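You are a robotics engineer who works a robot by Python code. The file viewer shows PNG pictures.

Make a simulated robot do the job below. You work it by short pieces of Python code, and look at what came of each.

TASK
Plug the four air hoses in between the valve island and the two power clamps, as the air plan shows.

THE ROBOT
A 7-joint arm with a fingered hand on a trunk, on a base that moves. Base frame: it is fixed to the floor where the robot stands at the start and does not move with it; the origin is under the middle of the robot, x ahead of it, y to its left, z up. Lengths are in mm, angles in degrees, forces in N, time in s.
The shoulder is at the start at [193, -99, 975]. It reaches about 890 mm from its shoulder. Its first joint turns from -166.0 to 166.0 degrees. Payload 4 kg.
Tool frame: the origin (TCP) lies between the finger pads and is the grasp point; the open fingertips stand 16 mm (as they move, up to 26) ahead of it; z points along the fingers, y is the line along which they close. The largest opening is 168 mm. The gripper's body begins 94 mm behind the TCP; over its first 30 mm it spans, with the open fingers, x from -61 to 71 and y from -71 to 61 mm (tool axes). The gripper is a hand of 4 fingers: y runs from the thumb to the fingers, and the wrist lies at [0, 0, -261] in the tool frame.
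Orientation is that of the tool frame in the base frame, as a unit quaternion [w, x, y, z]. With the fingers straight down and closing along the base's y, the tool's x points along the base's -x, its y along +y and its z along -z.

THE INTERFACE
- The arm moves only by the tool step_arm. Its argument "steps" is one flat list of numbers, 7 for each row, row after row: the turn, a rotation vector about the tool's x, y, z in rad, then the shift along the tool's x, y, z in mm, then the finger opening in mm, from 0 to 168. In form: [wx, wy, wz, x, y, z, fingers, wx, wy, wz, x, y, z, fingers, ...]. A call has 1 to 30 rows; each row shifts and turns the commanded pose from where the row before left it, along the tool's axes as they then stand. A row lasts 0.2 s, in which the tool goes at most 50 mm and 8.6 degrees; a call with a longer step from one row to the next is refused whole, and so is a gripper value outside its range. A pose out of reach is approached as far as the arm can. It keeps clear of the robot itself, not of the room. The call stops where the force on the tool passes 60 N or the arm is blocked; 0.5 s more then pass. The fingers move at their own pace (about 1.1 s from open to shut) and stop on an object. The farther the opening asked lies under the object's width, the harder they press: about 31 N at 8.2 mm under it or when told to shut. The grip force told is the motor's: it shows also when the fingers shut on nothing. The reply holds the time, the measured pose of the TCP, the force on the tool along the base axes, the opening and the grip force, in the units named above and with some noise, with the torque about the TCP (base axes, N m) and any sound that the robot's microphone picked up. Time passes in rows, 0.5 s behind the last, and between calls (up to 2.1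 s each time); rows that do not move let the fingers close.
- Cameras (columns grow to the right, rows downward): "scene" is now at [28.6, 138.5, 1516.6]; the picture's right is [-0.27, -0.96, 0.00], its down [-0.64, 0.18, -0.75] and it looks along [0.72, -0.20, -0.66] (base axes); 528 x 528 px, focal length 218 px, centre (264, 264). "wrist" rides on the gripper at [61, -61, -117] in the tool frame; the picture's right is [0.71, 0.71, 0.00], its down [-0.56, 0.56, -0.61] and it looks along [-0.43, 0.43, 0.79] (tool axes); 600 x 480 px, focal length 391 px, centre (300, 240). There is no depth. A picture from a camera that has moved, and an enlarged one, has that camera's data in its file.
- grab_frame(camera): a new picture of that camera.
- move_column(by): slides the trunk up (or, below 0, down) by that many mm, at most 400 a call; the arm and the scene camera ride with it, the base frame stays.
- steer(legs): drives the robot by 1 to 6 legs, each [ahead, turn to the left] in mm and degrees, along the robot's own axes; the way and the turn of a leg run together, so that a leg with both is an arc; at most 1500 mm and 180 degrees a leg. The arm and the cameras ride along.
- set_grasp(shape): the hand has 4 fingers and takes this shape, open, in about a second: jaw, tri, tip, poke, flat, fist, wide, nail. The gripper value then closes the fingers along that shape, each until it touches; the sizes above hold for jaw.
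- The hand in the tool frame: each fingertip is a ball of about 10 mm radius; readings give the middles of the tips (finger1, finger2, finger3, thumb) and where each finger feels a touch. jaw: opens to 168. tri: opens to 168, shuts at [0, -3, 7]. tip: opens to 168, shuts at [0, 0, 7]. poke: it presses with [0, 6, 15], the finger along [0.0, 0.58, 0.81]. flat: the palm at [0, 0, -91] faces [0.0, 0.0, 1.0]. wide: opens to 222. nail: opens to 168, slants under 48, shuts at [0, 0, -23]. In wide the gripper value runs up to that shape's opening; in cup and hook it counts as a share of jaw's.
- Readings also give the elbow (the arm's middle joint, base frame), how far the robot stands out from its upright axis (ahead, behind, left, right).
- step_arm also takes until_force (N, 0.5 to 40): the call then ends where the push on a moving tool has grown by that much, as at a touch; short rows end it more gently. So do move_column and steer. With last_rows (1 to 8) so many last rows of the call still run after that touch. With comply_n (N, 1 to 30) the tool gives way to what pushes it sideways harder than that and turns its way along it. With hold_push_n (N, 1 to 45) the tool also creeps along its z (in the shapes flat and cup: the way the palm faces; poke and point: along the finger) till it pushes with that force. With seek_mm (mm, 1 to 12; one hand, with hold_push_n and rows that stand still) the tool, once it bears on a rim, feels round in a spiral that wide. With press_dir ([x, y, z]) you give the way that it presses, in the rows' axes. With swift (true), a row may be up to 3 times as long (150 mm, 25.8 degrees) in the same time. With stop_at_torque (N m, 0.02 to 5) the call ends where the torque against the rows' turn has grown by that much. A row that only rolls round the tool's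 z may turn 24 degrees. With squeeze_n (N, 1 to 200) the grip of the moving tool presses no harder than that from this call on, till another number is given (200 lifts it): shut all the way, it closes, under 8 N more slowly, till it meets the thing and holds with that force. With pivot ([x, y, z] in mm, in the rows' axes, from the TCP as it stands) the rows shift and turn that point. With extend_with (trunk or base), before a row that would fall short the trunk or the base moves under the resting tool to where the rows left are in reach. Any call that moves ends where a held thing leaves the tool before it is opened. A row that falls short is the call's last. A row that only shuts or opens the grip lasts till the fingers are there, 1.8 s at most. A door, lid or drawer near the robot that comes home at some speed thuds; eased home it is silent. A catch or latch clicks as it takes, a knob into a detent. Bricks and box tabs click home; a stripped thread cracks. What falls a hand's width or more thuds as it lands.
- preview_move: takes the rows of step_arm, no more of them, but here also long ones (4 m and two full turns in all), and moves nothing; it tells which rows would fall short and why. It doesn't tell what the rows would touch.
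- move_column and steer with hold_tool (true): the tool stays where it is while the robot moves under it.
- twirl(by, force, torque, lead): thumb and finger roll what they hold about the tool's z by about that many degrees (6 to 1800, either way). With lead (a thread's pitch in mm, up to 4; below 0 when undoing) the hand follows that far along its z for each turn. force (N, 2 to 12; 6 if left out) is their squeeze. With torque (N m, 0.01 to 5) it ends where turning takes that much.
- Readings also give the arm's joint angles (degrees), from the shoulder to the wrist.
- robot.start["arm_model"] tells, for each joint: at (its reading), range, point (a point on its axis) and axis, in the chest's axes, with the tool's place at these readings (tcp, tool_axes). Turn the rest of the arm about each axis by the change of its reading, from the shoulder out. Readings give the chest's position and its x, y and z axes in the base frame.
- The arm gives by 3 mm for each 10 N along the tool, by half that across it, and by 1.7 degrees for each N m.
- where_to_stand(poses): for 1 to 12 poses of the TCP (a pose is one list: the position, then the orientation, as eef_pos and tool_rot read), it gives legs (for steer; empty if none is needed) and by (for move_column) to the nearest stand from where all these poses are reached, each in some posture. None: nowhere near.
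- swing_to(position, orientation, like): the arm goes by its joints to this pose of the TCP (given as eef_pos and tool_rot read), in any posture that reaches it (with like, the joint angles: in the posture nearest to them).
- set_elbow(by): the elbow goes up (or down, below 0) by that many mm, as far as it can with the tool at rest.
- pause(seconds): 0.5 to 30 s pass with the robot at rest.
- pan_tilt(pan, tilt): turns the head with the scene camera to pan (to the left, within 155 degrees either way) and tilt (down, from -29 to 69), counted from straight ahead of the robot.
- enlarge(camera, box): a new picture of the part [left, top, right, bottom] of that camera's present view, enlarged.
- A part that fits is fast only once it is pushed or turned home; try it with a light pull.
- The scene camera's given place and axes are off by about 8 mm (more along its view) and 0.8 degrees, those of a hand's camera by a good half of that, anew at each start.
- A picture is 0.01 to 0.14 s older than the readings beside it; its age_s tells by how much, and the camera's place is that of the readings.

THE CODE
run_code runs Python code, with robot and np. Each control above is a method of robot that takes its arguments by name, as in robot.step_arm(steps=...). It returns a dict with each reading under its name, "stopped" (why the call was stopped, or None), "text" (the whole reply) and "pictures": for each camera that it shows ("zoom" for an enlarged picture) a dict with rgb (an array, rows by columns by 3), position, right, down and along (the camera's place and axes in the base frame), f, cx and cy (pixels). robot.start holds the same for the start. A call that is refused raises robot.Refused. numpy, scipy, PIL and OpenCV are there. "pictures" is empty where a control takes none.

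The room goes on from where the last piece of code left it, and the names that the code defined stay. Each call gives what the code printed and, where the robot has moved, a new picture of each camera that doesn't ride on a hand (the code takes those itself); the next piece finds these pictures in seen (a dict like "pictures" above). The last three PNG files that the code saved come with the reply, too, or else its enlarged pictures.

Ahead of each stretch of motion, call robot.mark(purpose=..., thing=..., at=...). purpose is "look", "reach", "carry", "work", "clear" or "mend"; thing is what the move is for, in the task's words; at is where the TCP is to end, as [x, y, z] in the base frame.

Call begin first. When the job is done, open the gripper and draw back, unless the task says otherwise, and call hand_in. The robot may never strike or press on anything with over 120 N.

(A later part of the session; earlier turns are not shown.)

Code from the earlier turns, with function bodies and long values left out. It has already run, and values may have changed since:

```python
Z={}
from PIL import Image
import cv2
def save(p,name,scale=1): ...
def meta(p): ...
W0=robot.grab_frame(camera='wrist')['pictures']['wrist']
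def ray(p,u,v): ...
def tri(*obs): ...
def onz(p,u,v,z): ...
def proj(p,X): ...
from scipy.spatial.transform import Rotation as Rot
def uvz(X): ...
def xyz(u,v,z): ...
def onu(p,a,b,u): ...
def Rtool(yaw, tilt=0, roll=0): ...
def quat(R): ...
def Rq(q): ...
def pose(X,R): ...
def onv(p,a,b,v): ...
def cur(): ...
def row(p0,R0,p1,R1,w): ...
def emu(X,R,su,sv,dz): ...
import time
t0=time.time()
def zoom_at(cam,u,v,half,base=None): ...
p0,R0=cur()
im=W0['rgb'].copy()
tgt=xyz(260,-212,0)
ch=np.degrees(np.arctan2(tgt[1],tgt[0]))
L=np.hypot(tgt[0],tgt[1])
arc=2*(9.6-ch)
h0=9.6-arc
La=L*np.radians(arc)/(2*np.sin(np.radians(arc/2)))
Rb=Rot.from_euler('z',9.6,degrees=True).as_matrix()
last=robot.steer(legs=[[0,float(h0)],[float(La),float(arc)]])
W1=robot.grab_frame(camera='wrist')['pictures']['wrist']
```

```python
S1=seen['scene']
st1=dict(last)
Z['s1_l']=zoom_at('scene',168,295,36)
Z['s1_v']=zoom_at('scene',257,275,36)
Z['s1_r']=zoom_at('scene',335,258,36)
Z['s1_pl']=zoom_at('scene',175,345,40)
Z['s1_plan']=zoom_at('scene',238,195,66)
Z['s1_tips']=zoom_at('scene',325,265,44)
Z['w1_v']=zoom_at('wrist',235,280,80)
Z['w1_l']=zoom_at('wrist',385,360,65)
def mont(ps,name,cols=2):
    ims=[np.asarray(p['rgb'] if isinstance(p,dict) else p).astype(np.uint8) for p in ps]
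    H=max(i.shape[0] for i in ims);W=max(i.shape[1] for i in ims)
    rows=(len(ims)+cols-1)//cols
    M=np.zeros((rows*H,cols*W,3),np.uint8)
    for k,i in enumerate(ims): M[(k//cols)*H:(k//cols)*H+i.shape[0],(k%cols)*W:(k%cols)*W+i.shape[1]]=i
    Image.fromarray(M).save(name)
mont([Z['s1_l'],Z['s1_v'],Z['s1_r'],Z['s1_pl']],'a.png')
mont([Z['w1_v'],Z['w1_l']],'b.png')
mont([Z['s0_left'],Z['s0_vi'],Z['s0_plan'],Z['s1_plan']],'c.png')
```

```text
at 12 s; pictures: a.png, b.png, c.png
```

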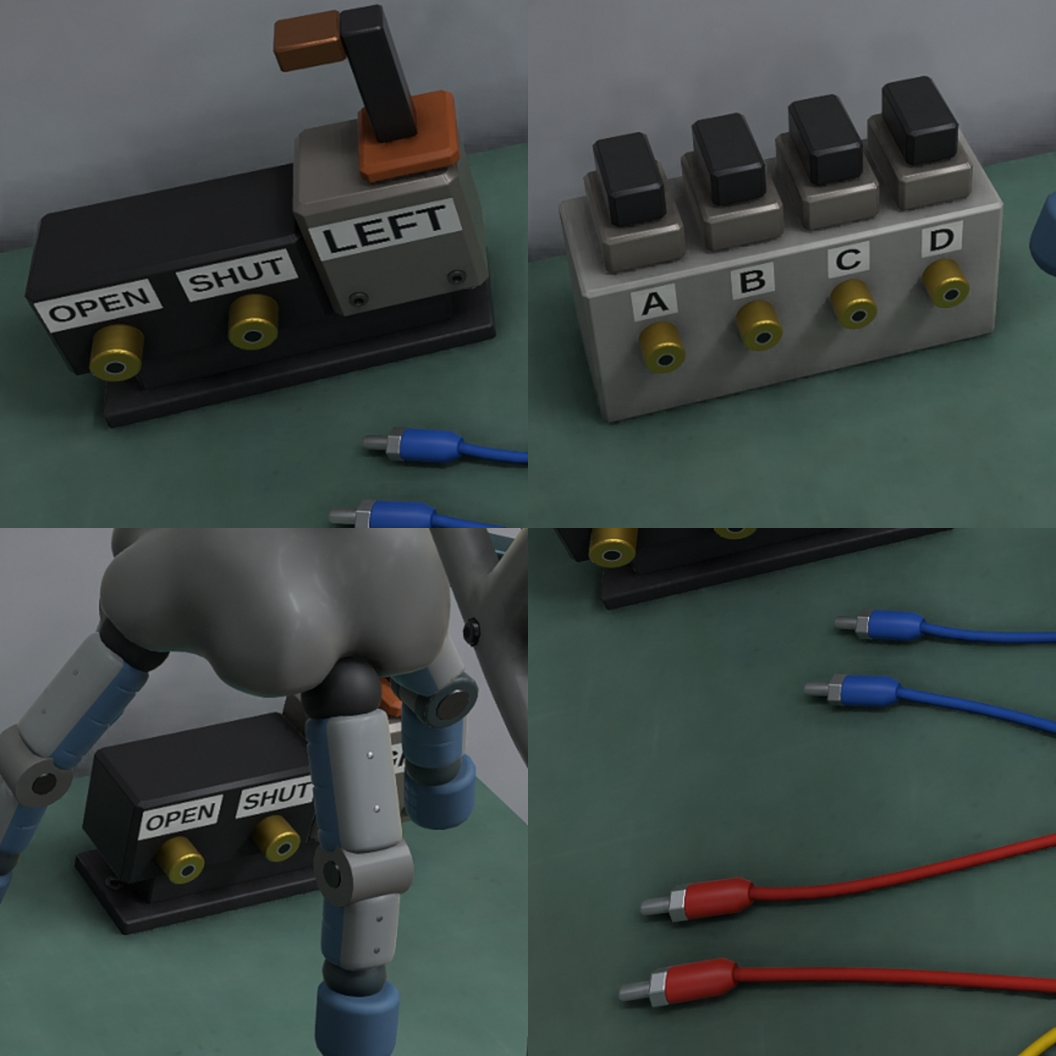

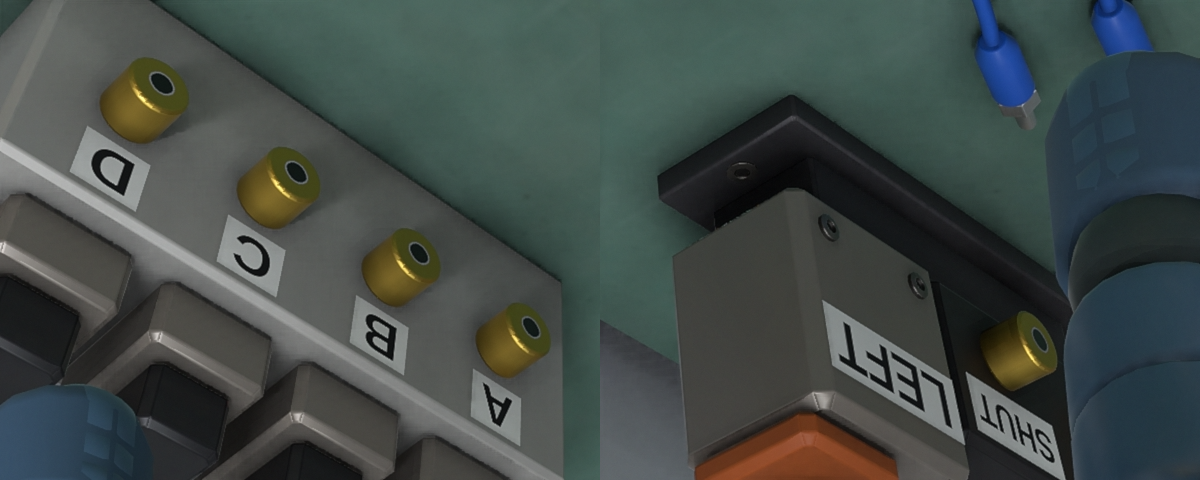

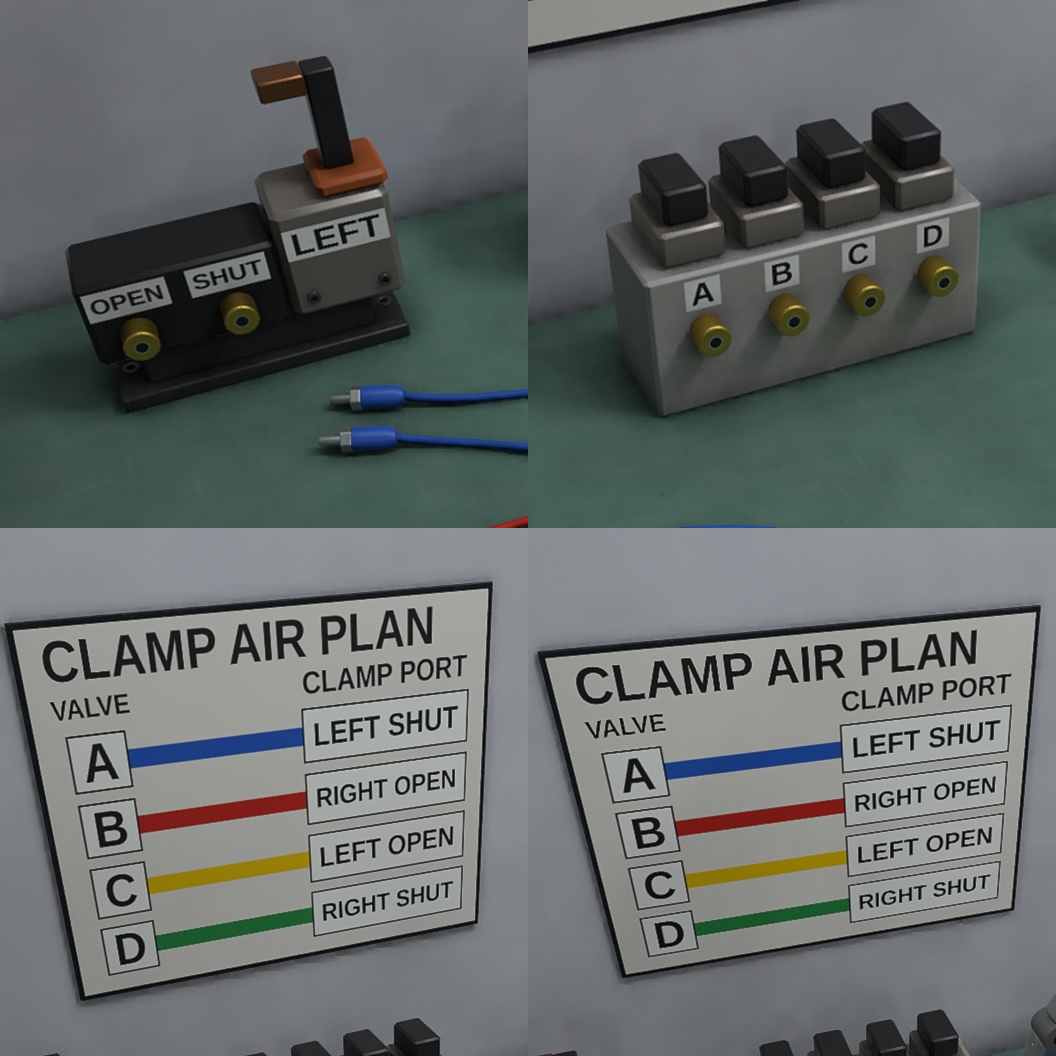

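```python
from scipy.optimize import least_squares
from scipy import ndimage as ndi
def hole(p,u,v,rad=9):
    g=np.asarray(p['rgb']).astype(float);g=g[...,:2].mean(2)
    u0,v0=int(round(u)),int(round(v));R=int(rad*2)
    x0,y0=max(u0-R,0),max(v0-R,0)
    sub=g[y0:v0+R+1,x0:u0+R+1]
    c=sub[v0-y0-1:v0-y0+2,u0-x0-1:u0-x0+2].mean()
    yy,xx=np.mgrid[:sub.shape[0],:sub.shape[1]]
    ring=np.percentile(sub[np.hypot(xx+x0-u,yy+y0-v)<rad*1.3],80)
    m=sub<(c+ring)/2
    lab,n=ndi.label(m);k=lab[v0-y0,u0-x0]
    if k==0: return u,v,0
    mm=lab==k
    return xx[mm].mean()+x0+.5,yy[mm].mean()+y0+.5,int(mm.sum())
VIEWS={};OBS=[]
def camR(p):
    R=np.column_stack([p['right'],p['down'],p['along']]).astype(float);u_,s_,vt=np.linalg.svd(R);return u_@vt
def addobs(vid,cam,p,name,u,v,sig=1.0):
    if vid not in VIEWS: VIEWS[vid]=(cam,np.array(p['position'],float),camR(p))
    OBS.append((vid,name,(u-p['cx'])/p['f'],(v-p['cy'])/p['f'],sig/p['f']))
def addhole(vid,cam,p,name,u,v,rad=9):
    a,b,n=hole(p,u,v,rad);print(vid,name,round(a,1),round(b,1),n);addobs(vid,cam,p,name,a,b,0.6)
for n,(u,v) in dict(LO=(142,347),LS=(242,320)).items(): addhole('s0','scene',Z['s0_left'],n,u,v,7)
for n,(u,v) in dict(A=(715,342),B=(794,321),C=(870,301),D=(943,282)).items(): addhole('s0','scene',Z['s0_vi'],n,u-528,v,7)
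addhole('s0','scene',Z['rc'],'RO',222,362,7)
for n,(u,v) in dict(LS=(363,314),LO=(481,354)).items(): addhole('w0','wrist',Z['wlc'],n,u,v,11)
for n,(u,v) in dict(LO=(115,367),LS=(254,335)).items(): addhole('s1','scene',Z['s1_l'],n,u,v)
for n,(u,v) in dict(A=(666,359),B=(764,337),C=(859,315),D=(951,294)).items(): addhole('s1','scene',Z['s1_v'],n,u-528,v)
for n,(u,v) in dict(RO=(188,870),RS=(285,848)).items(): addhole('s1','scene',Z['s1_r'],n,u,v-528,7)
for n,(u,v) in dict(D=(161,83),C=(295,172),B=(419,253),A=(531,328)).items(): addhole('w1','wrist',Z['w1_v'],n,u,v,12)
addhole('w1','wrist',Z['w1_l'],'LS',441,341,10)
for vid,cam,p,d in [('s0','scene',Z['s0_left'],dict(scr1=(314,297.5),scr2=(385,279))),('w0','wrist',Z['wlc'],dict(scr1=(251,279),scr2=(150,245))),('s1','scene',Z['s1_l'],dict(scr1=(359,300),scr2=(457,277))),('w1','wrist',Z['w1_l'],dict(scr1=(319,285),scr2=(229,227))),
 ('s0','scene',Z['s0_plan'],dict(pTL=(5,95),pTR=(493,54),pBL=(81,473),pBR=(477,395))),('s1','scene',Z['s1_plan'],dict(pTL=(10,124),pTR=(513,77),pBL=(95,450),pBR=(487,382))),
 ('s0','scene',Z['lp'],dict(b1back=(373,96),b2back=(362,156),r1back=(243,345),r2back=(248,412),r1tip=(116,369),r2tip=(116,441),b1tip=(264,101),b2tip=(248,162))),
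 ('w0','wrist',Z['wlp'],dict(b1back=(72,275),b2back=(147,247),r1back=(408,204),r2back=(479,168),r1tip=(480,256),r2tip=(553,218),b1tip=(131,326),b2tip=(210,301))),
 ('s1','scene',Z['s1_pl'],dict(b1back=(396,101),b2back=(373,165),r1back=(225,365),r2back=(210,445),r1tip=(114,381),r2tip=(93,466),b1tip=(307,96),b2tip=(277,161)))]:
    for n,(u,v) in d.items(): addobs(vid,cam,p,n,u,v,1.5 if n[0] in 'sp' else 3)
CAL={'scene':np.zeros(6),'wrist':np.zeros(6)};LM={};VD={}
EXTRA=[]
def ba(verbose=True):
    vids=list(VIEWS);names=sorted({o[1] for o in OBS if sum(q[1]==o[1] for q in OBS)>1})
    for n in names:
        if n not in LM:
            A=np.zeros((3,3));b=np.zeros(3)
            for o in OBS:
                if o[1]==n:
                    _,P,R=VIEWS[o[0]];d=R@np.array([o[2],o[3],1]);d/=np.linalg.norm(d);M=np.eye(3)-np.outer(d,d);A+=M;b+=M@P
            LM[n]=np.linalg.solve(A,b)
    x0=np.concatenate([CAL['scene'],CAL['wrist']]+[VD.get(v,np.zeros(6)) for v in vids]+[LM[n] for n in names])
    use=[o for o in OBS if o[1] in names]
    def unpack(x):
        c={'scene':x[:6],'wrist':x[6:12]};vd={v:x[12+6*i:18+6*i] for i,v in enumerate(vids)}
        k=12+6*len(vids);lm={n:x[k+3*i:k+3*i+3] for i,n in enumerate(names)};return c,vd,lm
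    def res(x):
        c,vd,lm=unpack(x);cams={}
        for v in vids:
            cam,P,R=VIEWS[v];e=c[cam]+vd[v];cams[v]=(P+R@e[:3],R@Rot.from_rotvec(np.radians(e[3:])).as_matrix())
        r=[]
        for v,n,a,b,s in use:
            P,R=cams[v];d=R.T@(lm[n]-P);r+=[(d[0]/d[2]-a)/s,(d[1]/d[2]-b)/s]
        r+=list(c['scene']/np.array([5,5,8,.5,.5,.5]))+list(c['wrist']/np.array([3,3,4,.3,.3,.3]))
        for v in vids: r+=list(vd[v]/np.array([.6,.6,.6,.08,.08,.08]))
        for f in EXTRA: r+=list(f(lm))
        return np.array(r)
    s=least_squares(res,x0,loss='soft_l1',f_scale=2)
    c,vd,lm=unpack(s.x);CAL.update(c);VD.update(vd);LM.update(lm)
    cov=np.linalg.pinv(s.jac.T@s.jac);sd=np.sqrt(np.diag(cov));c2,_,l2=unpack(sd)
    if verbose:
        with np.printoptions(precision=2):
            print('cost',s.cost,len(s.fun));print(c,c2)
            for v in vids: print(v,vd[v])
        for n in names: print(n,lm[n],'uvz',uvz(lm[n]),'sd',l2[n])
        for i,o in enumerate(use):
            if np.hypot(*s.fun[2*i:2*i+2])>2.5: print('out',o[:2],s.fun[2*i:2*i+2])
EXTRA.append(lambda lm:[(lm[a][2]-lm[b][2])/.2 for a,b in(('A','B'),('B','C'),('C','D'),('LO','LS'),('scr1','scr2'),('pTL','pTR'),('pBL','pBR'))])
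ba()
```

```text
s0 LO 142.3 347.8 95
s0 LS 242.2 321.5 86
s0 A 187.9 342.8 88
s0 B 266.6 322.0 83
s0 C 342.6 302.1 81
s0 D 416.3 282.9 77
s0 RO 222.5 363.4 86
w0 LS 363.5 314.5 206
w0 LO 480.7 354.5 181
s1 LO 115.3 368.0 141
s1 LS 252.9 336.5 135
s1 A 137.9 360.1 109
s1 B 235.7 337.9 104
s1 C 330.9 316.0 98
s1 D 423.5 295.0 91
s1 RO 188.0 342.7 82
s1 RS 284.3 320.7 77
w1 D 161.8 83.5 281
w1 C 296.6 172.5 243
w1 B 419.2 253.4 209
w1 A 531.2 327.4 182
w1 LS 439.9 340.0 158
cost 5.550454058195484 165
{'scene': array([-3.79, -0.84,  2.81,  0.56, -0.15,  0.61]), 'wrist': array([-0.31, -1.03, -1.53,  0.11,  0.05, -0.15])} {'scene': array([3.76, 3.59, 4.28, 0.21, 0.21, 0.21]), 'wrist': array([2.76, 2.83, 3.56, 0.25, 0.22, 0.2 ])}
s0 [ 0.11 -0.1   0.02  0.03  0.03  0.  ]
w0 [ 0.11  0.06 -0.04 -0.01  0.02 -0.  ]
s1 [-0.16  0.09 -0.01 -0.02 -0.04  0.01]
w1 [-0.12 -0.1   0.    0.02 -0.02 -0.01]
A [905.2  -4.1 923.1] uvz [ 891.9 -155.   923.1] sd [3.5 3.2 4.2]
B [913.9 -58.1 923.1] uvz [ 891.4 -209.7  923.1] sd [3.5 3.2 4.2]
C [ 922.6 -112.1  923.1] uvz [ 891.  -264.4  923.1] sd [3.5 3.3 4.3]
D [ 931.3 -166.1  923.1] uvz [ 890.5 -319.1  923.1] sd [3.6 3.3 4.3]
LO [851.1 332.4 922.9] uvz [894.6 185.8 922.9] sd [3.9 3.3 4.5]
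LS [861.4 268.6 922.9] uvz [894.2 121.2 922.9] sd [3.8 3.2 4.5]
RO [ 964.5 -374.7  923.5] uvz [ 888.5 -530.4  923.5] sd [4.5 3.9 4.7]
b1back [817.8 173.1 869. ] uvz [835.3  34.3 869. ] sd [4.5 3.4 4.9]
b1tip [831.2 223.5 867.1] uvz [856.8  81.8 867.1] sd [4.7 3.5 5. ]
b2back [777.2 181.9 869.1] uvz [796.6  49.7 869.1] sd [4.3 3.4 4.8]
b2tip [787.7 233.  869. ] uvz [815.6  98.3 869. ] sd [4.4 3.4 4.8]
pBL [1065.4  154.6 1054. ] uvz [1076.3  -25.2 1054. ] sd [7.4 3.6 5.7]
pBR [1134.4 -268.4 1054. ] uvz [1073.7 -453.8 1054. ] sd [8.4 4.6 5.7]
pTL [1065.6  154.8 1363.1] uvz [1076.5  -25.1 1363.1] sd [7.3 3.7 4.7]
pTR [1133.7 -267.9 1363.1] uvz [1073.2 -453.2 1363.1] sd [10.7  4.6  4.7]
r1back [673.9 240.7 868.5] uvz [704.6 124.9 868.5] sd [4.  3.4 4.6]
r1tip [673.7 291.5 870. ] uvz [712.9 175.1 870. ] sd [4.1 3.4 4.6]
r2back [634.6 240.1 870.4] uvz [665.7 130.9 870.4] sd [3.9 3.4 4.5]
r2tip [633.5 291.5 870.3] uvz [673.2 181.8 870.3] sd [3.9 3.4 4.5]
scr1 [884.  221.7 916. ] uvz [908.6  71.2 916. ] sd [3.8 3.3 4.4]
scr2 [892.3 172.4 916. ] uvz [908.6  21.2 916. ] sd [3.7 3.3 4.4]
at 12 s; pictures: none, as the robot has not moved
```

```python
ang=np.radians(9.15);U=np.array([np.cos(ang),np.sin(ang),0]);V=np.array([-np.sin(ang),np.cos(ang),0]);YAW=9.15
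from scipy.spatial.transform import Slerp
from scipy.interpolate import PchipInterpolator
def fix(p,cam):
    q=dict(p);R=camR(p);e=CAL[cam]
    q['position']=np.array(p['position'],float)+R@e[:3];R2=R@Rot.from_rotvec(np.radians(e[3:])).as_matrix()
    q['right'],q['down'],q['along']=R2.T;return q
CMDW=[168.]
def plan(wps,v=38,wv=6.5,ease=True,start=None):
    # wps: list of (pos,R,width); smooth path from the measured pose
    p0,R0=cur() if start is None else start
    P=[p0]+[np.array(w[0],float) for w in wps];Rs=[R0]+[w[1] for w in wps];Ws=[CMDW[0]]+[w[2] for w in wps]
    seg=[max(np.linalg.norm(P[i+1]-P[i])/v,np.degrees(Rot.from_matrix(Rs[i].T@Rs[i+1]).magnitude())/wv,1e-3) for i in range(len(P)-1)]
    T=np.concatenate([[0],np.cumsum(seg)])
    fp=PchipInterpolator(T,np.array(P)) if len(P)>2 else (lambda t:P[0]+(P[1]-P[0])*t/T[1])
    sl=Slerp(T,Rot.from_matrix(np.array(Rs)))
    n=int(np.ceil(T[-1]))+(2 if ease and T[-1]>1.5 else 0);n=max(n,1)
    while True:
        wts=np.ones(n)
        if ease and n>=4: wts[0]=.4;wts[1]=.8;wts[-1]=.3;wts[-2]=.7
        ts=np.minimum(np.cumsum(wts)/wts.sum()*T[-1],T[-1])
        rows=[];pp,RR=p0,R0
        for t in ts:
            p1=np.array(fp(t));R1=sl(t).as_matrix();rows.append(row(pp,RR,p1,R1,float(np.interp(t,T,Ws))));pp,RR=p1,R1
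        a=np.array(rows)
        if np.linalg.norm(a[:,3:6],axis=1).max()<49 and np.degrees(np.linalg.norm(a[:,:3],axis=1)).max()<8.4: return rows
        n+=1
def flat(rows): return [float(t) for r in rows for t in r]
LOG=[]
def do(rows,show=True,**kw):
    global last
    last=robot.step_arm(steps=flat(rows),**kw);CMDW[0]=rows[-1][6];LOG.append(last)
    if show: brief()
    return last
def brief():
    p,R=cur();a=R@np.array([-1,1,0])/2**.5
    print('t',last['t'],'pos',p,'uvz',uvz(p),'yaw %.1f pitch %.1f'%(np.degrees(np.arctan2(a[1],a[0])),np.degrees(np.arcsin(a[2]))),'F',last['ft_force'],'T',last['ft_torque'],'w',last['width'],'g',last['grasp_force'],'stopped',last['stopped'])
    skip=('t:','eef_pos','tool_rot','ft_force','ft_torque','width','grasp_force','shape','elbow','robot x','stands out','chest','head pan')
    for l in last['text'].split('\n'):
        if not l.startswith(skip): print('   ',l)
def go(wps,v=38,wv=6.5,check=True,**kw):
    rows=plan(wps,v,wv)
    if check:
        t=robot.preview_move(steps=flat(rows))['text']
        if not t.startswith('every row'): print('PREVIEW',t);return None
    return do(rows,**kw)
def wpic(): return robot.grab_frame(camera='wrist')['pictures']['wrist']
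robot.mark(purpose='reach',thing='red air hose, first plug',at=[674,247,880])
go([([685,110,1075],Rtool(80,2),100)])
W2=wpic();st2=last
Z['w2_l']=zoom_at('wrist',*proj(fix(W2,'wrist'),LM['LS']),70)
Z['w2_p']=zoom_at('wrist',*proj(fix(W2,'wrist'),(LM['r1tip']+LM['b2back'])/2),110)
save(W2,'a.png',1.5);mont([Z['w2_l'],Z['w2_p']],'b.png')
```

```text
PREVIEW would fall short: row 7 (row 7: the arm can't take that pose from this posture; short by 38.0 mm and 3.0 degrees; another posture of the arm reaches the last pose; with extend_with the robot looks for a place from which the rows are in reach)
fingertips at the last pose, as now bent (base frame): [[610.0, 58.0, 1064.0], [633.0, 187.0, 1068.0], [762.0, 165.0, 1068.0], [739.0, 35.0, 1064.0]]
at 12 s; pictures: scene, a.png, b.png
```

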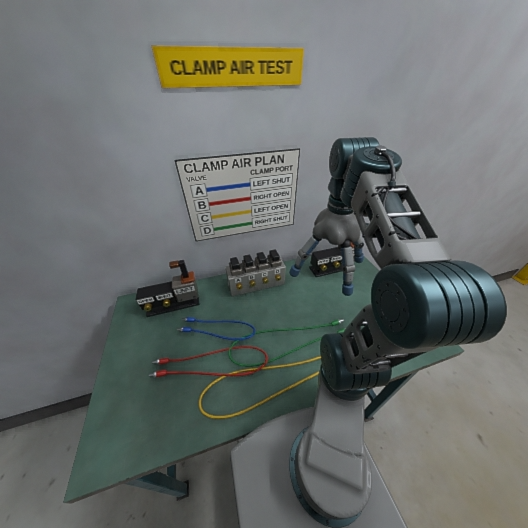

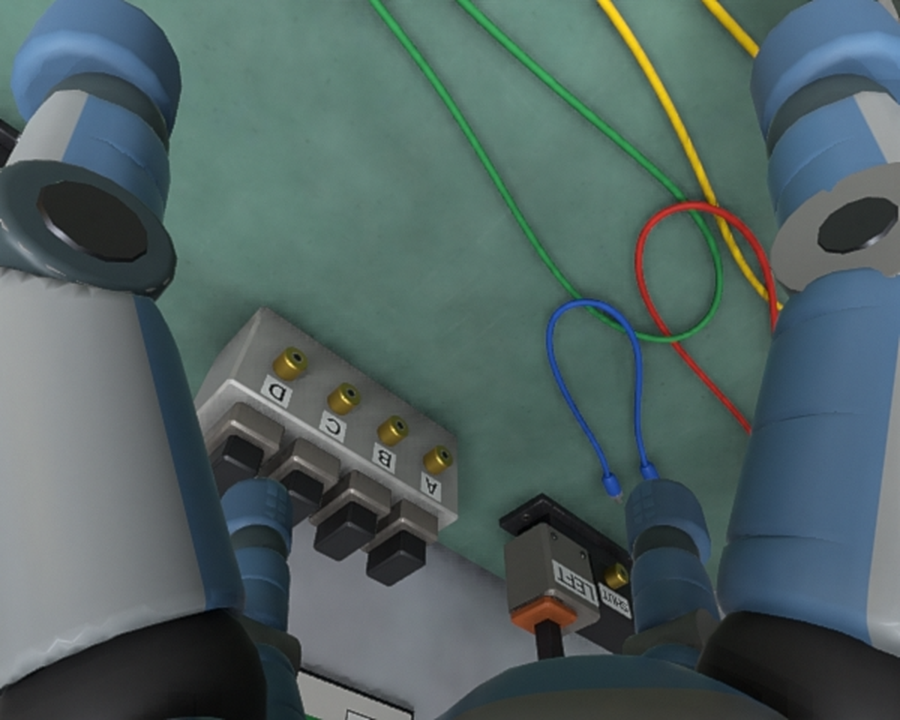

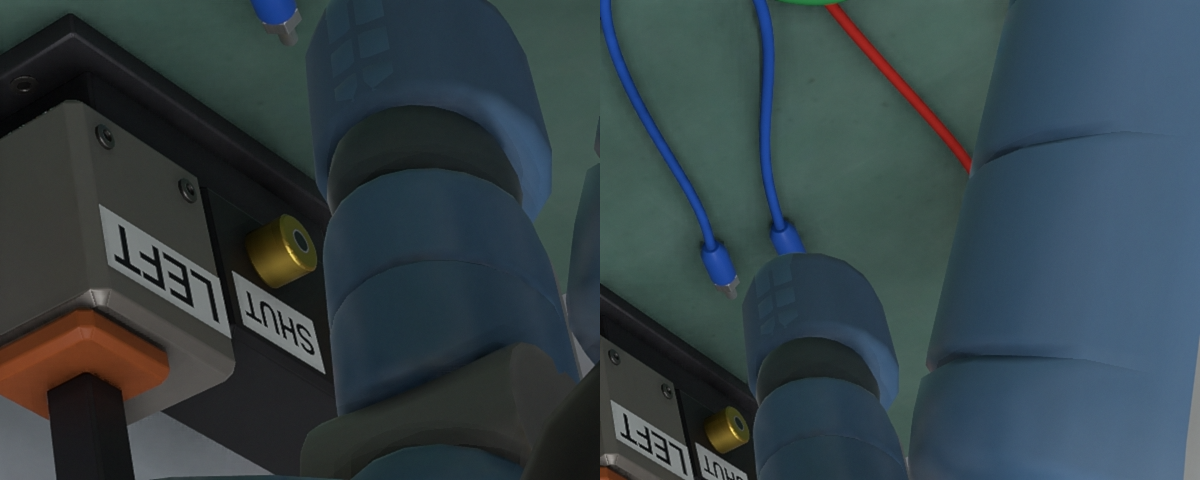

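```python
def pv(wps,v=38,wv=6.5,start=None):
    rows=plan(wps,v,wv);t=robot.preview_move(steps=flat(rows[:30]))['text'].split('\n')[0];return len(rows),t
print(pv([([685,110,1075],Rtool(80,2),100)],v=20))
print(pv([([685,110,1075],Rtool(80,2),100),([674,246,960],Rtool(90,3),50)],v=30))
print(pv([([730,-100,1080],Rtool(65,2),130),([700,110,1020],Rtool(80,2),100),([674,246,960],Rtool(90,3),50)],v=30))
print(pv([([674,246,960],Rtool(90,3),50)],v=30))
print(pv([([760,-50,1100],Rtool(65,2),130),([730,130,1060],Rtool(80,2),100),([674,246,960],Rtool(90,3),50)],v=30))
p0,R0=cur()
print(robot.preview_move(steps=flat([row(p0,R0,np.array([674,246,880.]),Rtool(90,3),50)]))['text'])
```

```text
(21, "would fall short: row 11, 12 (row 11: the arm can't take that pose from this posture; short by 10.0 mm and 1.0 degrees; another posture of the arm reaches the last pose; with extend_with the robot looks for a place from which the rows are in reach)")
(21, "would fall short: row 9, 10 (row 9: the arm can't take that pose from this posture; short by 10.0 mm and 1.0 degrees; another posture of the arm reaches the last pose; with extend_with the robot looks for a place from which the rows are in reach)")
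(21, 'every row is in reach')
(21, "would fall short: row 6, 7 (row 6: the arm can't take that pose from this posture; short by 7.0 mm and 1.0 degrees; another posture of the arm reaches the last pose; with extend_with the robot looks for a place from which the rows are in reach)")
(22, 'every row is in reach')
every row is in reach
fingertips at the last pose, as now bent (base frame): [[609.0, 181.0, 867.0], [610.0, 313.0, 874.0], [741.0, 313.0, 874.0], [741.0, 181.0, 867.0]]
at 12 s; pictures: scene
```

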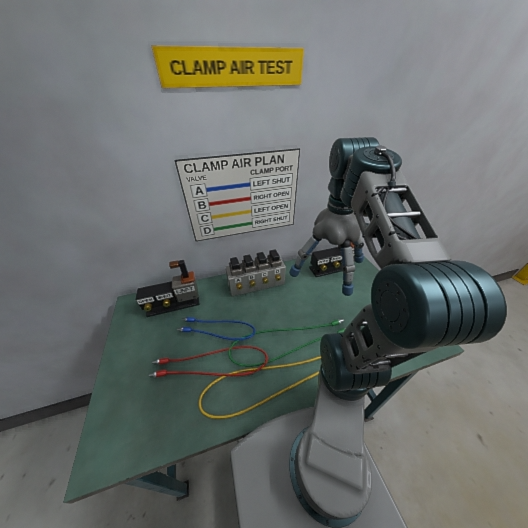

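```python
go([([732,-100,1080],Rtool(65,2),130),([702,125,1015],Rtool(80,2),90)],v=32)
W2=wpic();st2=last
Z['w2_l']=zoom_at('wrist',*proj(fix(W2,'wrist'),LM['LS']),70)
Z['w2_p']=zoom_at('wrist',*proj(fix(W2,'wrist'),(LM['r1tip']+LM['r2back'])/2),80)
save(W2,'a.png',1.5);mont([Z['w2_l'],Z['w2_p']],'b.png')
```

```text
PREVIEW would fall short: row 4 (row 4: the arm can't take that pose from this posture; short by 18.0 mm and 1.0 degrees; another posture of the arm reaches the last pose; with extend_with the robot looks for a place from which the rows are in reach)
fingertips at the last pose, as now bent (base frame): [[627.0, 73.0, 1004.0], [650.0, 202.0, 1008.0], [779.0, 179.0, 1008.0], [756.0, 50.0, 1004.0]]
at 12 s; pictures: scene, a.png, b.png
```

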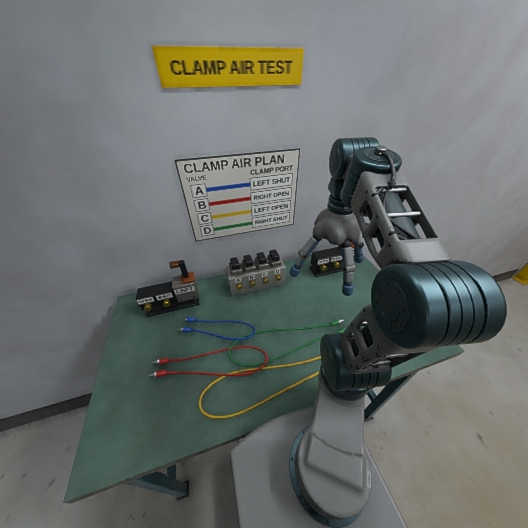

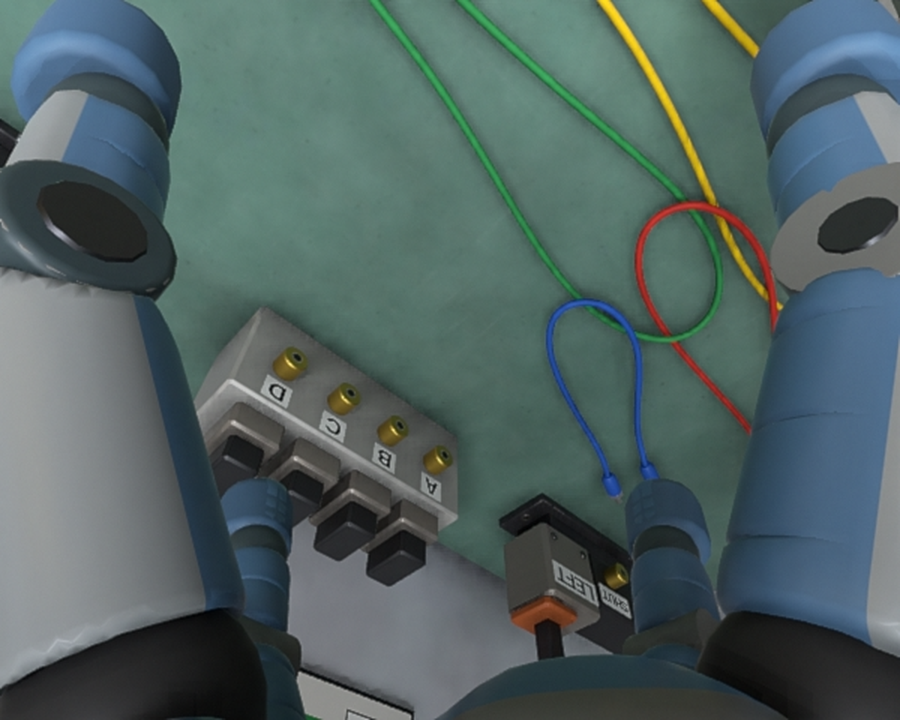

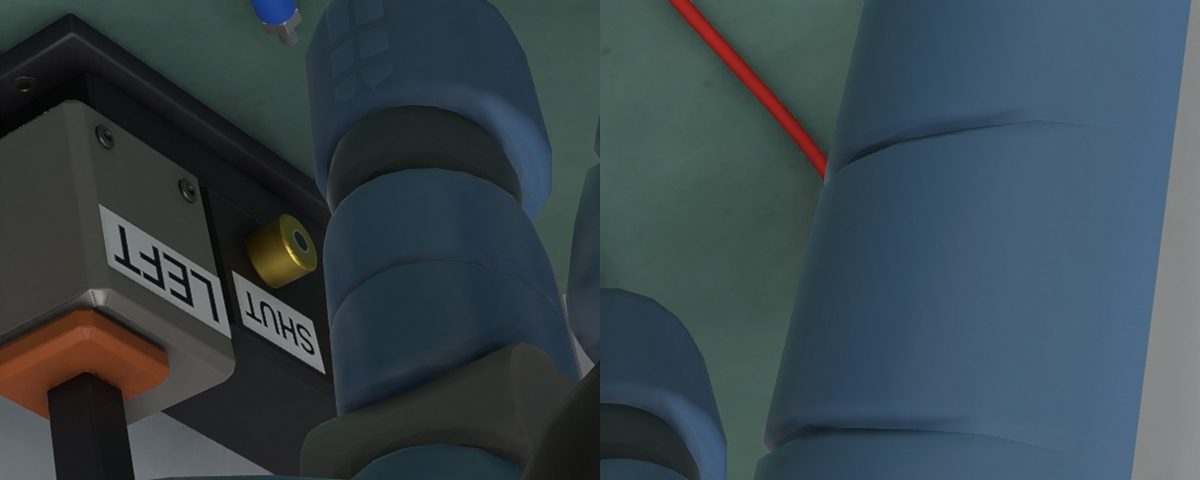

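```python
def go(wps,v=38,wv=6.5,**kw):
    rng=np.random.default_rng(0)
    for k in range(14):
        w2=list(wps)
        if k>=6 and len(wps)>1: w2=[(np.array(w[0])+rng.normal(0,1,3)*[8,8,2],w[1],w[2]) for w in wps[:-1]]+[wps[-1]]
        f=[1,.92,.85,.78,.7,.62][k%6]
        rows=plan(w2,v*f,wv*f)
        if len(rows)>30: continue
        t=robot.preview_move(steps=flat(rows))['text']
        if t.startswith('every row'): return do(rows,**kw)
    raise RuntimeError('PREVIEW '+t)
go([([740,-100,1080],Rtool(65,2),130),([702,125,1015],Rtool(80,2),90)],v=32)
W2=wpic();st2=last
Z['w2_l']=zoom_at('wrist',*proj(fix(W2,'wrist'),LM['LS']),70)
Z['w2_p']=zoom_at('wrist',*proj(fix(W2,'wrist'),(LM['r1tip']+LM['r2back'])/2),80)
save(W2,'a.png',1.5);mont([Z['w2_l'],Z['w2_p']],'b.png')
```

```text
t 17.5 pos [ 701.4  125.3 1013.2] uvz [ 712.4   12.2 1013.2] yaw 80.2 pitch 1.7 F [0.0, 1.0, 0.4] T [-0.02, 0.03, 0.01] w 89.7 g 0.1 stopped None
    fingertips: [[53.7, 0.0, 6.5], [0.2, 54.0, 6.1], [-54.0, 0.7, 6.0], [0.0, -53.9, 5.5]]
    joint angles: [62.1, -120.3, 52.0, 36.0, 57.0, 90.5, -116.2]
    joints allow a turn about the tool's z of: [310.0, -100.0]
    trunk travel left (down, up): [-582.0, 8.0]
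    stops so far: 1
at 17 s; pictures: scene, a.png, b.png
```

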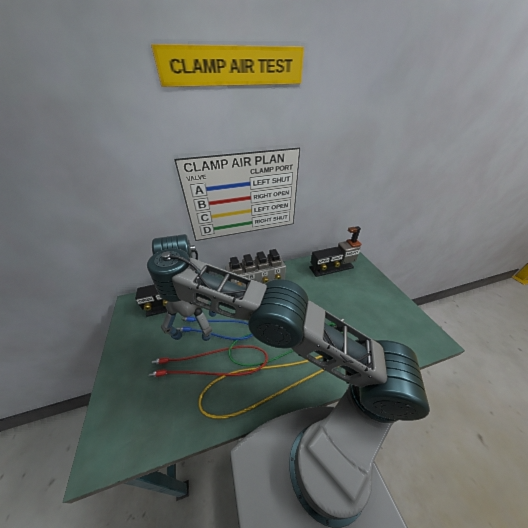

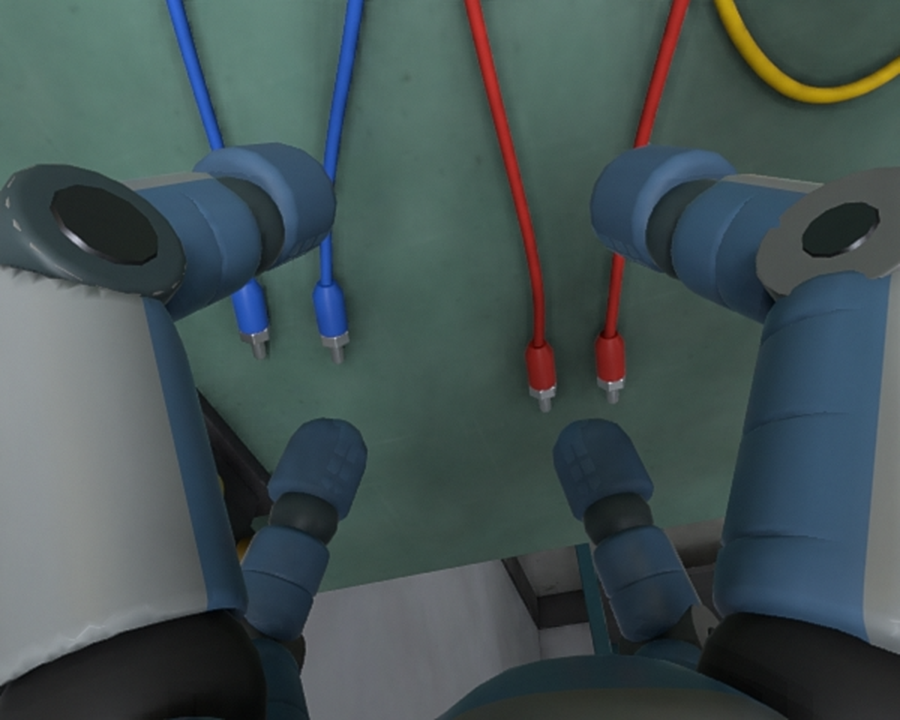

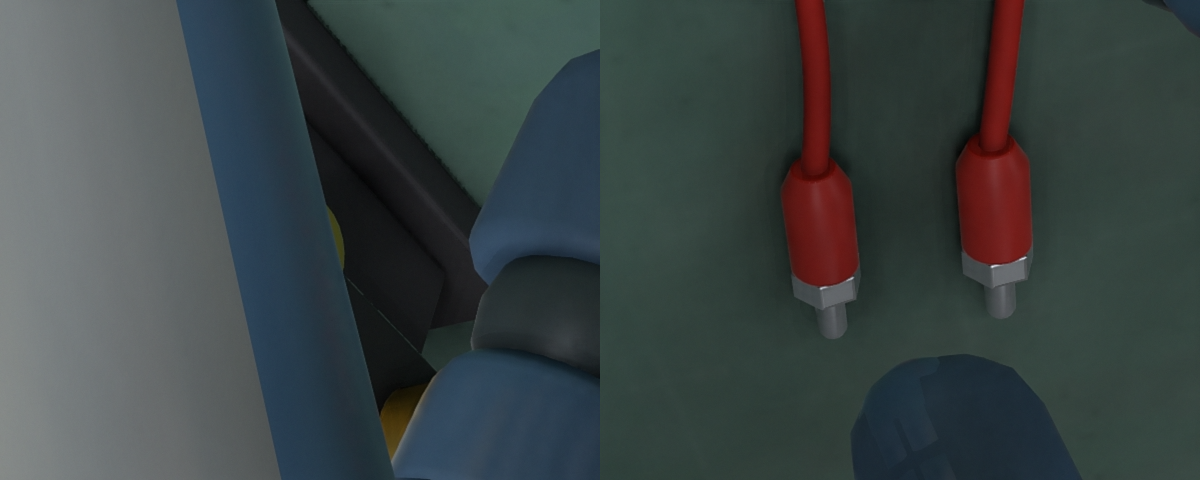

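```python
S2=seen['scene']
Z['s2_hand']=zoom_at('scene',185,315,40)
Z['s2_r']=zoom_at('scene',335,255,36)
Z['w2_b']=zoom_at('wrist',195,212,55)
Z['w2_r']=zoom_at('wrist',385,245,55)
p0,R0=cur()
q=fix(Z['s2_hand'],'scene');im=q['rgb'].copy()
for t in last['fingertips']:
    X=p0+R0@np.array(t);uv=proj(q,X);d=(X-q['position'])@q['along']
    cv2.circle(im,tuple(int(round(k)) for k in uv),int(10*q['f']/d),(255,0,0),1)
mont([im,Z['s2_r'],Z['s1_tips']],'a.png')
mont([Z['w2_b'],Z['w2_r']],'b.png')
```

```text
at 17 s; pictures: a.png, b.png
```

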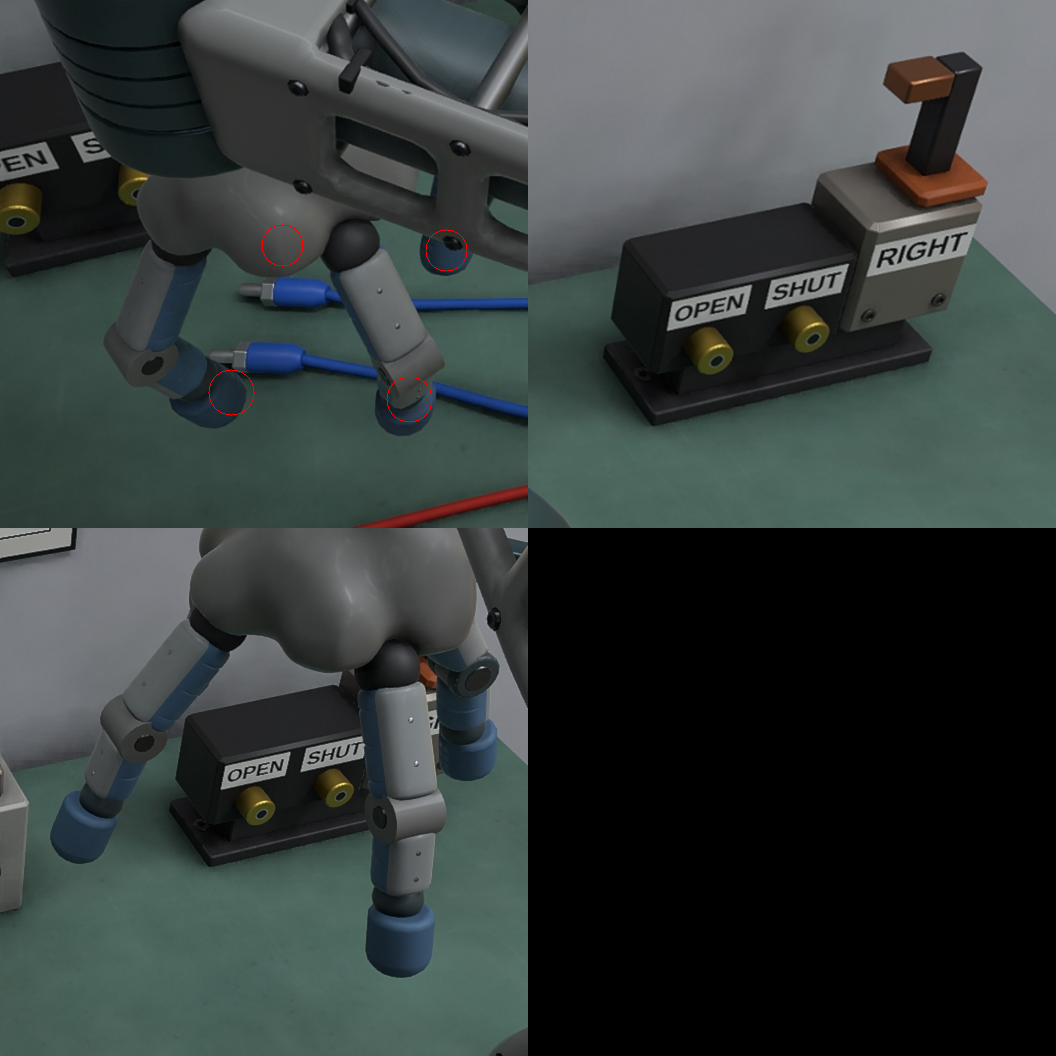

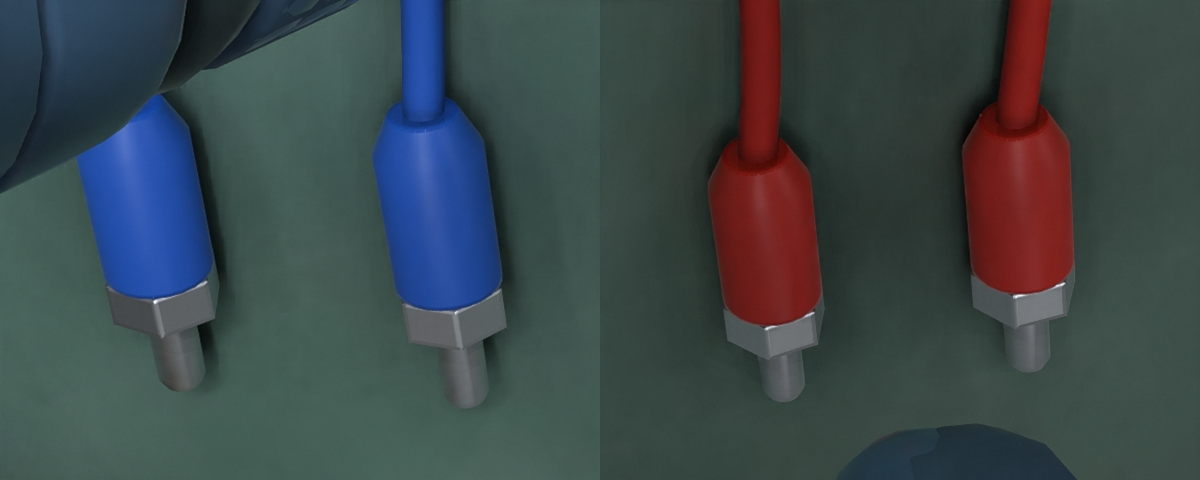

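```python
def intool(p,st):
    P=np.array(st['eef_pos']);R=Rq(st['tool_rot']);q=dict(p)
    q['position']=R.T@(np.array(p['position'])-P)
    for k in('right','down','along'): q[k]=R.T@np.array(p[k])
    return q
def onax(p,u,v,ax,val):
    o,d=ray(p,u,v);return o+d*(val-o[ax])/d[ax]
for nm,W,st,l,r in(('open',W0,robot.start,(93,220),(857,226)),('90',W2,st2,(104,224),(841,229))):
    q=intool(fix(W,'wrist'),st)
    for h in (12,14): print(nm,h,onax(q,l[0]/1.5,l[1]/1.5,0,h),onax(q,r[0]/1.5,r[1]/1.5,1,-h))
q=intool(fix(Z['s1_tips'],'scene'),st1)
print('f2 knuckle',onax(q,218,624-528,0,0),'mid',onax(q,144,744-528,0,13),'tip',onax(q,83,828-528,0,0))
print('f1 knuckle',onax(q,394,665-528,1,0),'mid',onax(q,378,817-528,1,13),'tip',onax(q,400,940-528,1,0))
q=intool(fix(Z['s2_hand'],'scene'),st2)
print('f2 knuckle',onax(q,180,245,0,0),'mid',onax(q,152,368,0,13),'tip',onax(q,212,395,0,0))
sv=fix(Z['s1_v'],'scene');wv_=fix(Z['w1_v'],'wrist')
print('valve bottom right',uvz(tri((sv,994-528,333),(fix(W1,'wrist'),264/1.5,308/1.5))[0]))
print('valve bottom left',uvz(tri((sv,612-528,421),(wv_,561,281))[0]))
print('label A tl',uvz(tri((sv,630-528,292),(wv_,520,445))[0]),'label D tl',uvz(tri((sv,921-528,227),(wv_,137,211))[0]))
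for nm,px in dict(top=(600,297),solbase_bot=(612,272),solbase_top=(610,238),coil_bot=(620,226),coil_top=(617,195)).items():
    print(nm,[uvz(onu(sv,px[0]-528,px[1],u)) for u in (911,920,930)])
```

```text
open 12 [ 12.  -71.9 -54.2] [ 73.3 -12.  -57.2]
open 14 [ 14.  -71.6 -56.8] [ 72.9 -14.  -59.6]
90 12 [ 12.  -70.2 -52.6] [ 72.4 -12.  -56.9]
90 14 [ 14.  -69.9 -55.1] [ 72.  -14.  -59.3]
f2 knuckle [  0.   52.7 -95.1] mid [ 13.   84.  -53.1] tip [ 0.  99.7 -1. ]
f1 knuckle [ 39.3   0.  -92.1] mid [ 69.6  13.  -45.6] tip [87.1  0.   7.8]
f2 knuckle [  0.   50.2 -92.8] mid [ 13.   78.3 -53.5] tip [ 0.  61.   0.8]
valve bottom right [ 910.5 -347.6  866.4]
valve bottom left [ 908.6 -116.5  867.2]
label A tl [ 910.5 -136.5  961.6] label D tl [ 909.9 -300.   962.8]
top [array([ 911. , -120.5,  962.9]), array([ 920. , -121.2,  954.2]), array([ 930. , -122. ,  944.5])]
solbase_bot [array([ 911. , -128.6,  978.8]), array([ 920. , -129.4,  970.4]), array([ 930. , -130.4,  960.9])]
solbase_top [array([ 911. , -130. , 1002.6]), array([ 920. , -130.9,  994.5]), array([ 930. , -131.9,  985.4])]
coil_bot [array([ 911. , -135.9, 1009.3]), array([ 920. , -136.9, 1001.3]), array([ 930. , -137.9,  992.3])]
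coil_top [array([ 911. , -136.5, 1030.2]), array([ 920. , -137.5, 1022.5]), array([ 930. , -138.6, 1013.9])]
at 17 s; pictures: none, as the robot has not moved
```

```python
PL=dict(rho=8.,s0=7.,s1=28.,s2=36.,rr=5.,nip=14.,rn=3.5)
def cmask(p,col):
    im=cv2.GaussianBlur(np.asarray(p['rgb']).astype(np.float32),(0,0),0.8);r,g,b=im[...,0],im[...,1],im[...,2];s=r+g+b+15
    if col=='r': return (r-g)/s>0.13
    if col=='b': return ((b-g)/s>0.16)
    if col=='y': return ((r+g)/2-b)/s>0.2
    if col=='g': return ((g-r)/s>0.21)&((g-b)/s>0.13)
def axis(yaw,pitch): 
    y,p=np.radians([yaw,pitch]);return np.array([np.cos(y)*np.cos(p),np.sin(y)*np.cos(p),np.sin(p)])
def projN(p,X):
    d=np.asarray(X,float)-p['position'];z=d@p['along']
    return np.column_stack([p['cx']+p['f']*(d@p['right'])/z,p['cy']+p['f']*(d@p['down'])/z])
def ring(C,a,r,n=40):
    e1=np.cross(a,[0.01,0.02,1]);e1/=np.linalg.norm(e1);e2=np.cross(a,e1);t=np.linspace(0,2*np.pi,n,endpoint=False)
    return C+r*(np.outer(np.cos(t),e1)+np.outer(np.sin(t),e2))
def hull(p,H,a,pl=None):
    pl=pl or PL
    pts=np.vstack([ring(H-a*pl['s0'],a,pl['rho']),ring(H-a*pl['s1'],a,pl['rho']),ring(H-a*pl['s2'],a,pl['rr'])])
    uv=projN(p,pts);idx=cv2.convexHull(uv.astype(np.float32),returnPoints=False)[:,0];return uv[idx]
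def sdist(poly,Q):
    A=poly;B=np.roll(poly,-1,0);E=B-A;N=np.column_stack([E[:,1],-E[:,0]]);N/=np.linalg.norm(N,axis=1)[:,None]+1e-12
    if np.mean(np.sum((poly.mean(0)-A)*N,1))>0: N=-N
    return (Q@N.T-np.sum(A*N,1)).max(1)
def contour(p,col):
    m=cmask(p,col).astype(np.uint8);m=cv2.morphologyEx(m,cv2.MORPH_CLOSE,np.ones((5,5),np.uint8))
    cs,_=cv2.findContours(m,cv2.RETR_EXTERNAL,cv2.CHAIN_APPROX_NONE)
    Q=np.vstack([c[:,0,:] for c in cs if len(c)>40]).astype(float)+.5
    H,W=m.shape;return Q[(Q[:,0]>2)&(Q[:,1]>2)&(Q[:,0]<W-2)&(Q[:,1]<H-2)]
def mmpx(p,X): return ((X-p['position'])@p['along'])/p['f']
def select(p,Q,H,a,tol,pl=None):
    pl=pl or PL
    k=mmpx(p,H);d=sdist(hull(p,H,a,pl),Q)*k
    ln=projN(p,[H-a*(pl['s2']-1),H-a*(pl['s2']+25)]);e=ln[1]-ln[0];L=np.linalg.norm(e);e/=L
    t=(Q-ln[0])@e;off=np.abs((Q-ln[0])@np.array([-e[1],e[0]]))
    hose=(t>0)&(off*k<4.8)
    return Q[(np.abs(d)<tol)&~hose]
def drawplug(im,p,H,a,c=(255,255,255)):
    sh=4;f=lambda uv:np.round((uv-.5)*16).astype(np.int32)
    cv2.polylines(im,[f(hull(p,H,a))],True,c,1,cv2.LINE_AA,sh)
    n=projN(p,np.vstack([ring(H,a,PL['rn']),ring(H+a*PL['nip'],a,PL['rn'])]));n=n[cv2.convexHull(n.astype(np.float32),returnPoints=False)[:,0]]
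    cv2.polylines(im,[f(n)],True,(0,255,255),1,cv2.LINE_AA,sh)
def fitplug(ps,col,H,yaw,pitch=0,z=None,pprior=None,tols=(6,3,1.5,1.0),zs=.3):
    x=np.array([*H,yaw,pitch],float);Qs=[contour(p,col) for p in ps]
    for tol in tols:
        a=axis(x[3],x[4]);S=[select(p,Q,x[:3],a,tol) for p,Q in zip(ps,Qs)]
        def res(x):
            a=axis(x[3],x[4]);r=[]
            for p,Q in zip(ps,S):
                if len(Q): r.append((sdist(hull(p,x[:3],a),Q)+.5)*mmpx(p,x[:3])/.2*np.sqrt(30/max(len(Q),30)))
            if z is not None: r.append([(x[2]-z)/zs])
            if pprior is not None: r.append([(x[4]-pprior[0])/pprior[1]])
            return np.concatenate(r)
        s=least_squares(res,x,loss='soft_l1',f_scale=.3,diff_step=None,x_scale=[1,1,1,3,3]);x=s.x
    return x,s.cost,[len(q) for q in S]
# each view by itself, plug axis on z=871
VW={'s0':('scene',Z['lp']),'w0':('wrist',Z['wlp']),'s1':('scene',Z['s1_pl']),'w2r':('wrist',Z['w2_r']),'w2b':('wrist',Z['w2_b'])}
ims={k:np.ascontiguousarray(v[1]['rgb']).copy() for k,v in VW.items()}
FIT={}
for n in('r1','r2','b1','b2'):
    a=LM[n+'tip']-LM[n+'back'];a[2]=0;a/=np.linalg.norm(a);H=LM[n+'back']+a*36;yaw=np.degrees(np.arctan2(a[1],a[0]))
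    for k,(cam,p) in VW.items():
        if k[:2]=='w2' and k[2]!=n[0]: continue
        q=fix(p,cam);x,c,ns=fitplug([q],n[0],H,yaw,z=871,pprior=(0,.3),zs=.05);FIT[n,k]=x
        print(n,k,x,round(c,1),ns);drawplug(ims[k],q,x[:3],axis(*x[3:]))
mont([ims['w2r'],ims['w2b']],'a.png');mont([ims['s0'],ims['s1'],ims['w0']],'b.png')
```

```text
r1 s0 [671.5 277.  871.   89.5  -0.1] 9.3 [179]
r1 w0 [672.1 274.2 871.   90.5   0.3] 9.7 [141]
r1 s1 [673.  275.2 871.   90.   -0. ] 18.7 [162]
r1 w2r [671.6 276.2 871.   91.1   0.2] 5.7 [417]
r2 s0 [632.1 277.1 871.   90.9  -0.1] 11.7 [187]
r2 w0 [632.7 274.6 871.   91.9   0.5] 10.2 [144]
r2 s1 [633.5 275.3 871.   91.3  -0. ] 16.0 [171]
r2 w2r [631.9 276.2 871.   92.7   0.5] 8.1 [430]
b1 s0 [822.7 208.5 871.   77.9   0. ] 7.6 [154]
b1 w0 [823.9 205.4 871.   76.9  -0.3] 9.6 [126]
b1 s1 [825.  206.5 871.   77.4   0. ] 9.4 [127]
b1 w2b [824.4 209.  871.   77.7   0. ] 8.8 [418]
b2 s0 [781.9 217.7 871.   78.    0.1] 10.5 [161]
b2 w0 [783.  215.5 871.   78.    0.2] 10.1 [126]
b2 s1 [783.3 216.1 871.   79.1   0. ] 8.5 [134]
b2 w2b [782.2 218.4 871.   80.3   0.1] 7.8 [471]
at 17 s; pictures: a.png, b.png
```

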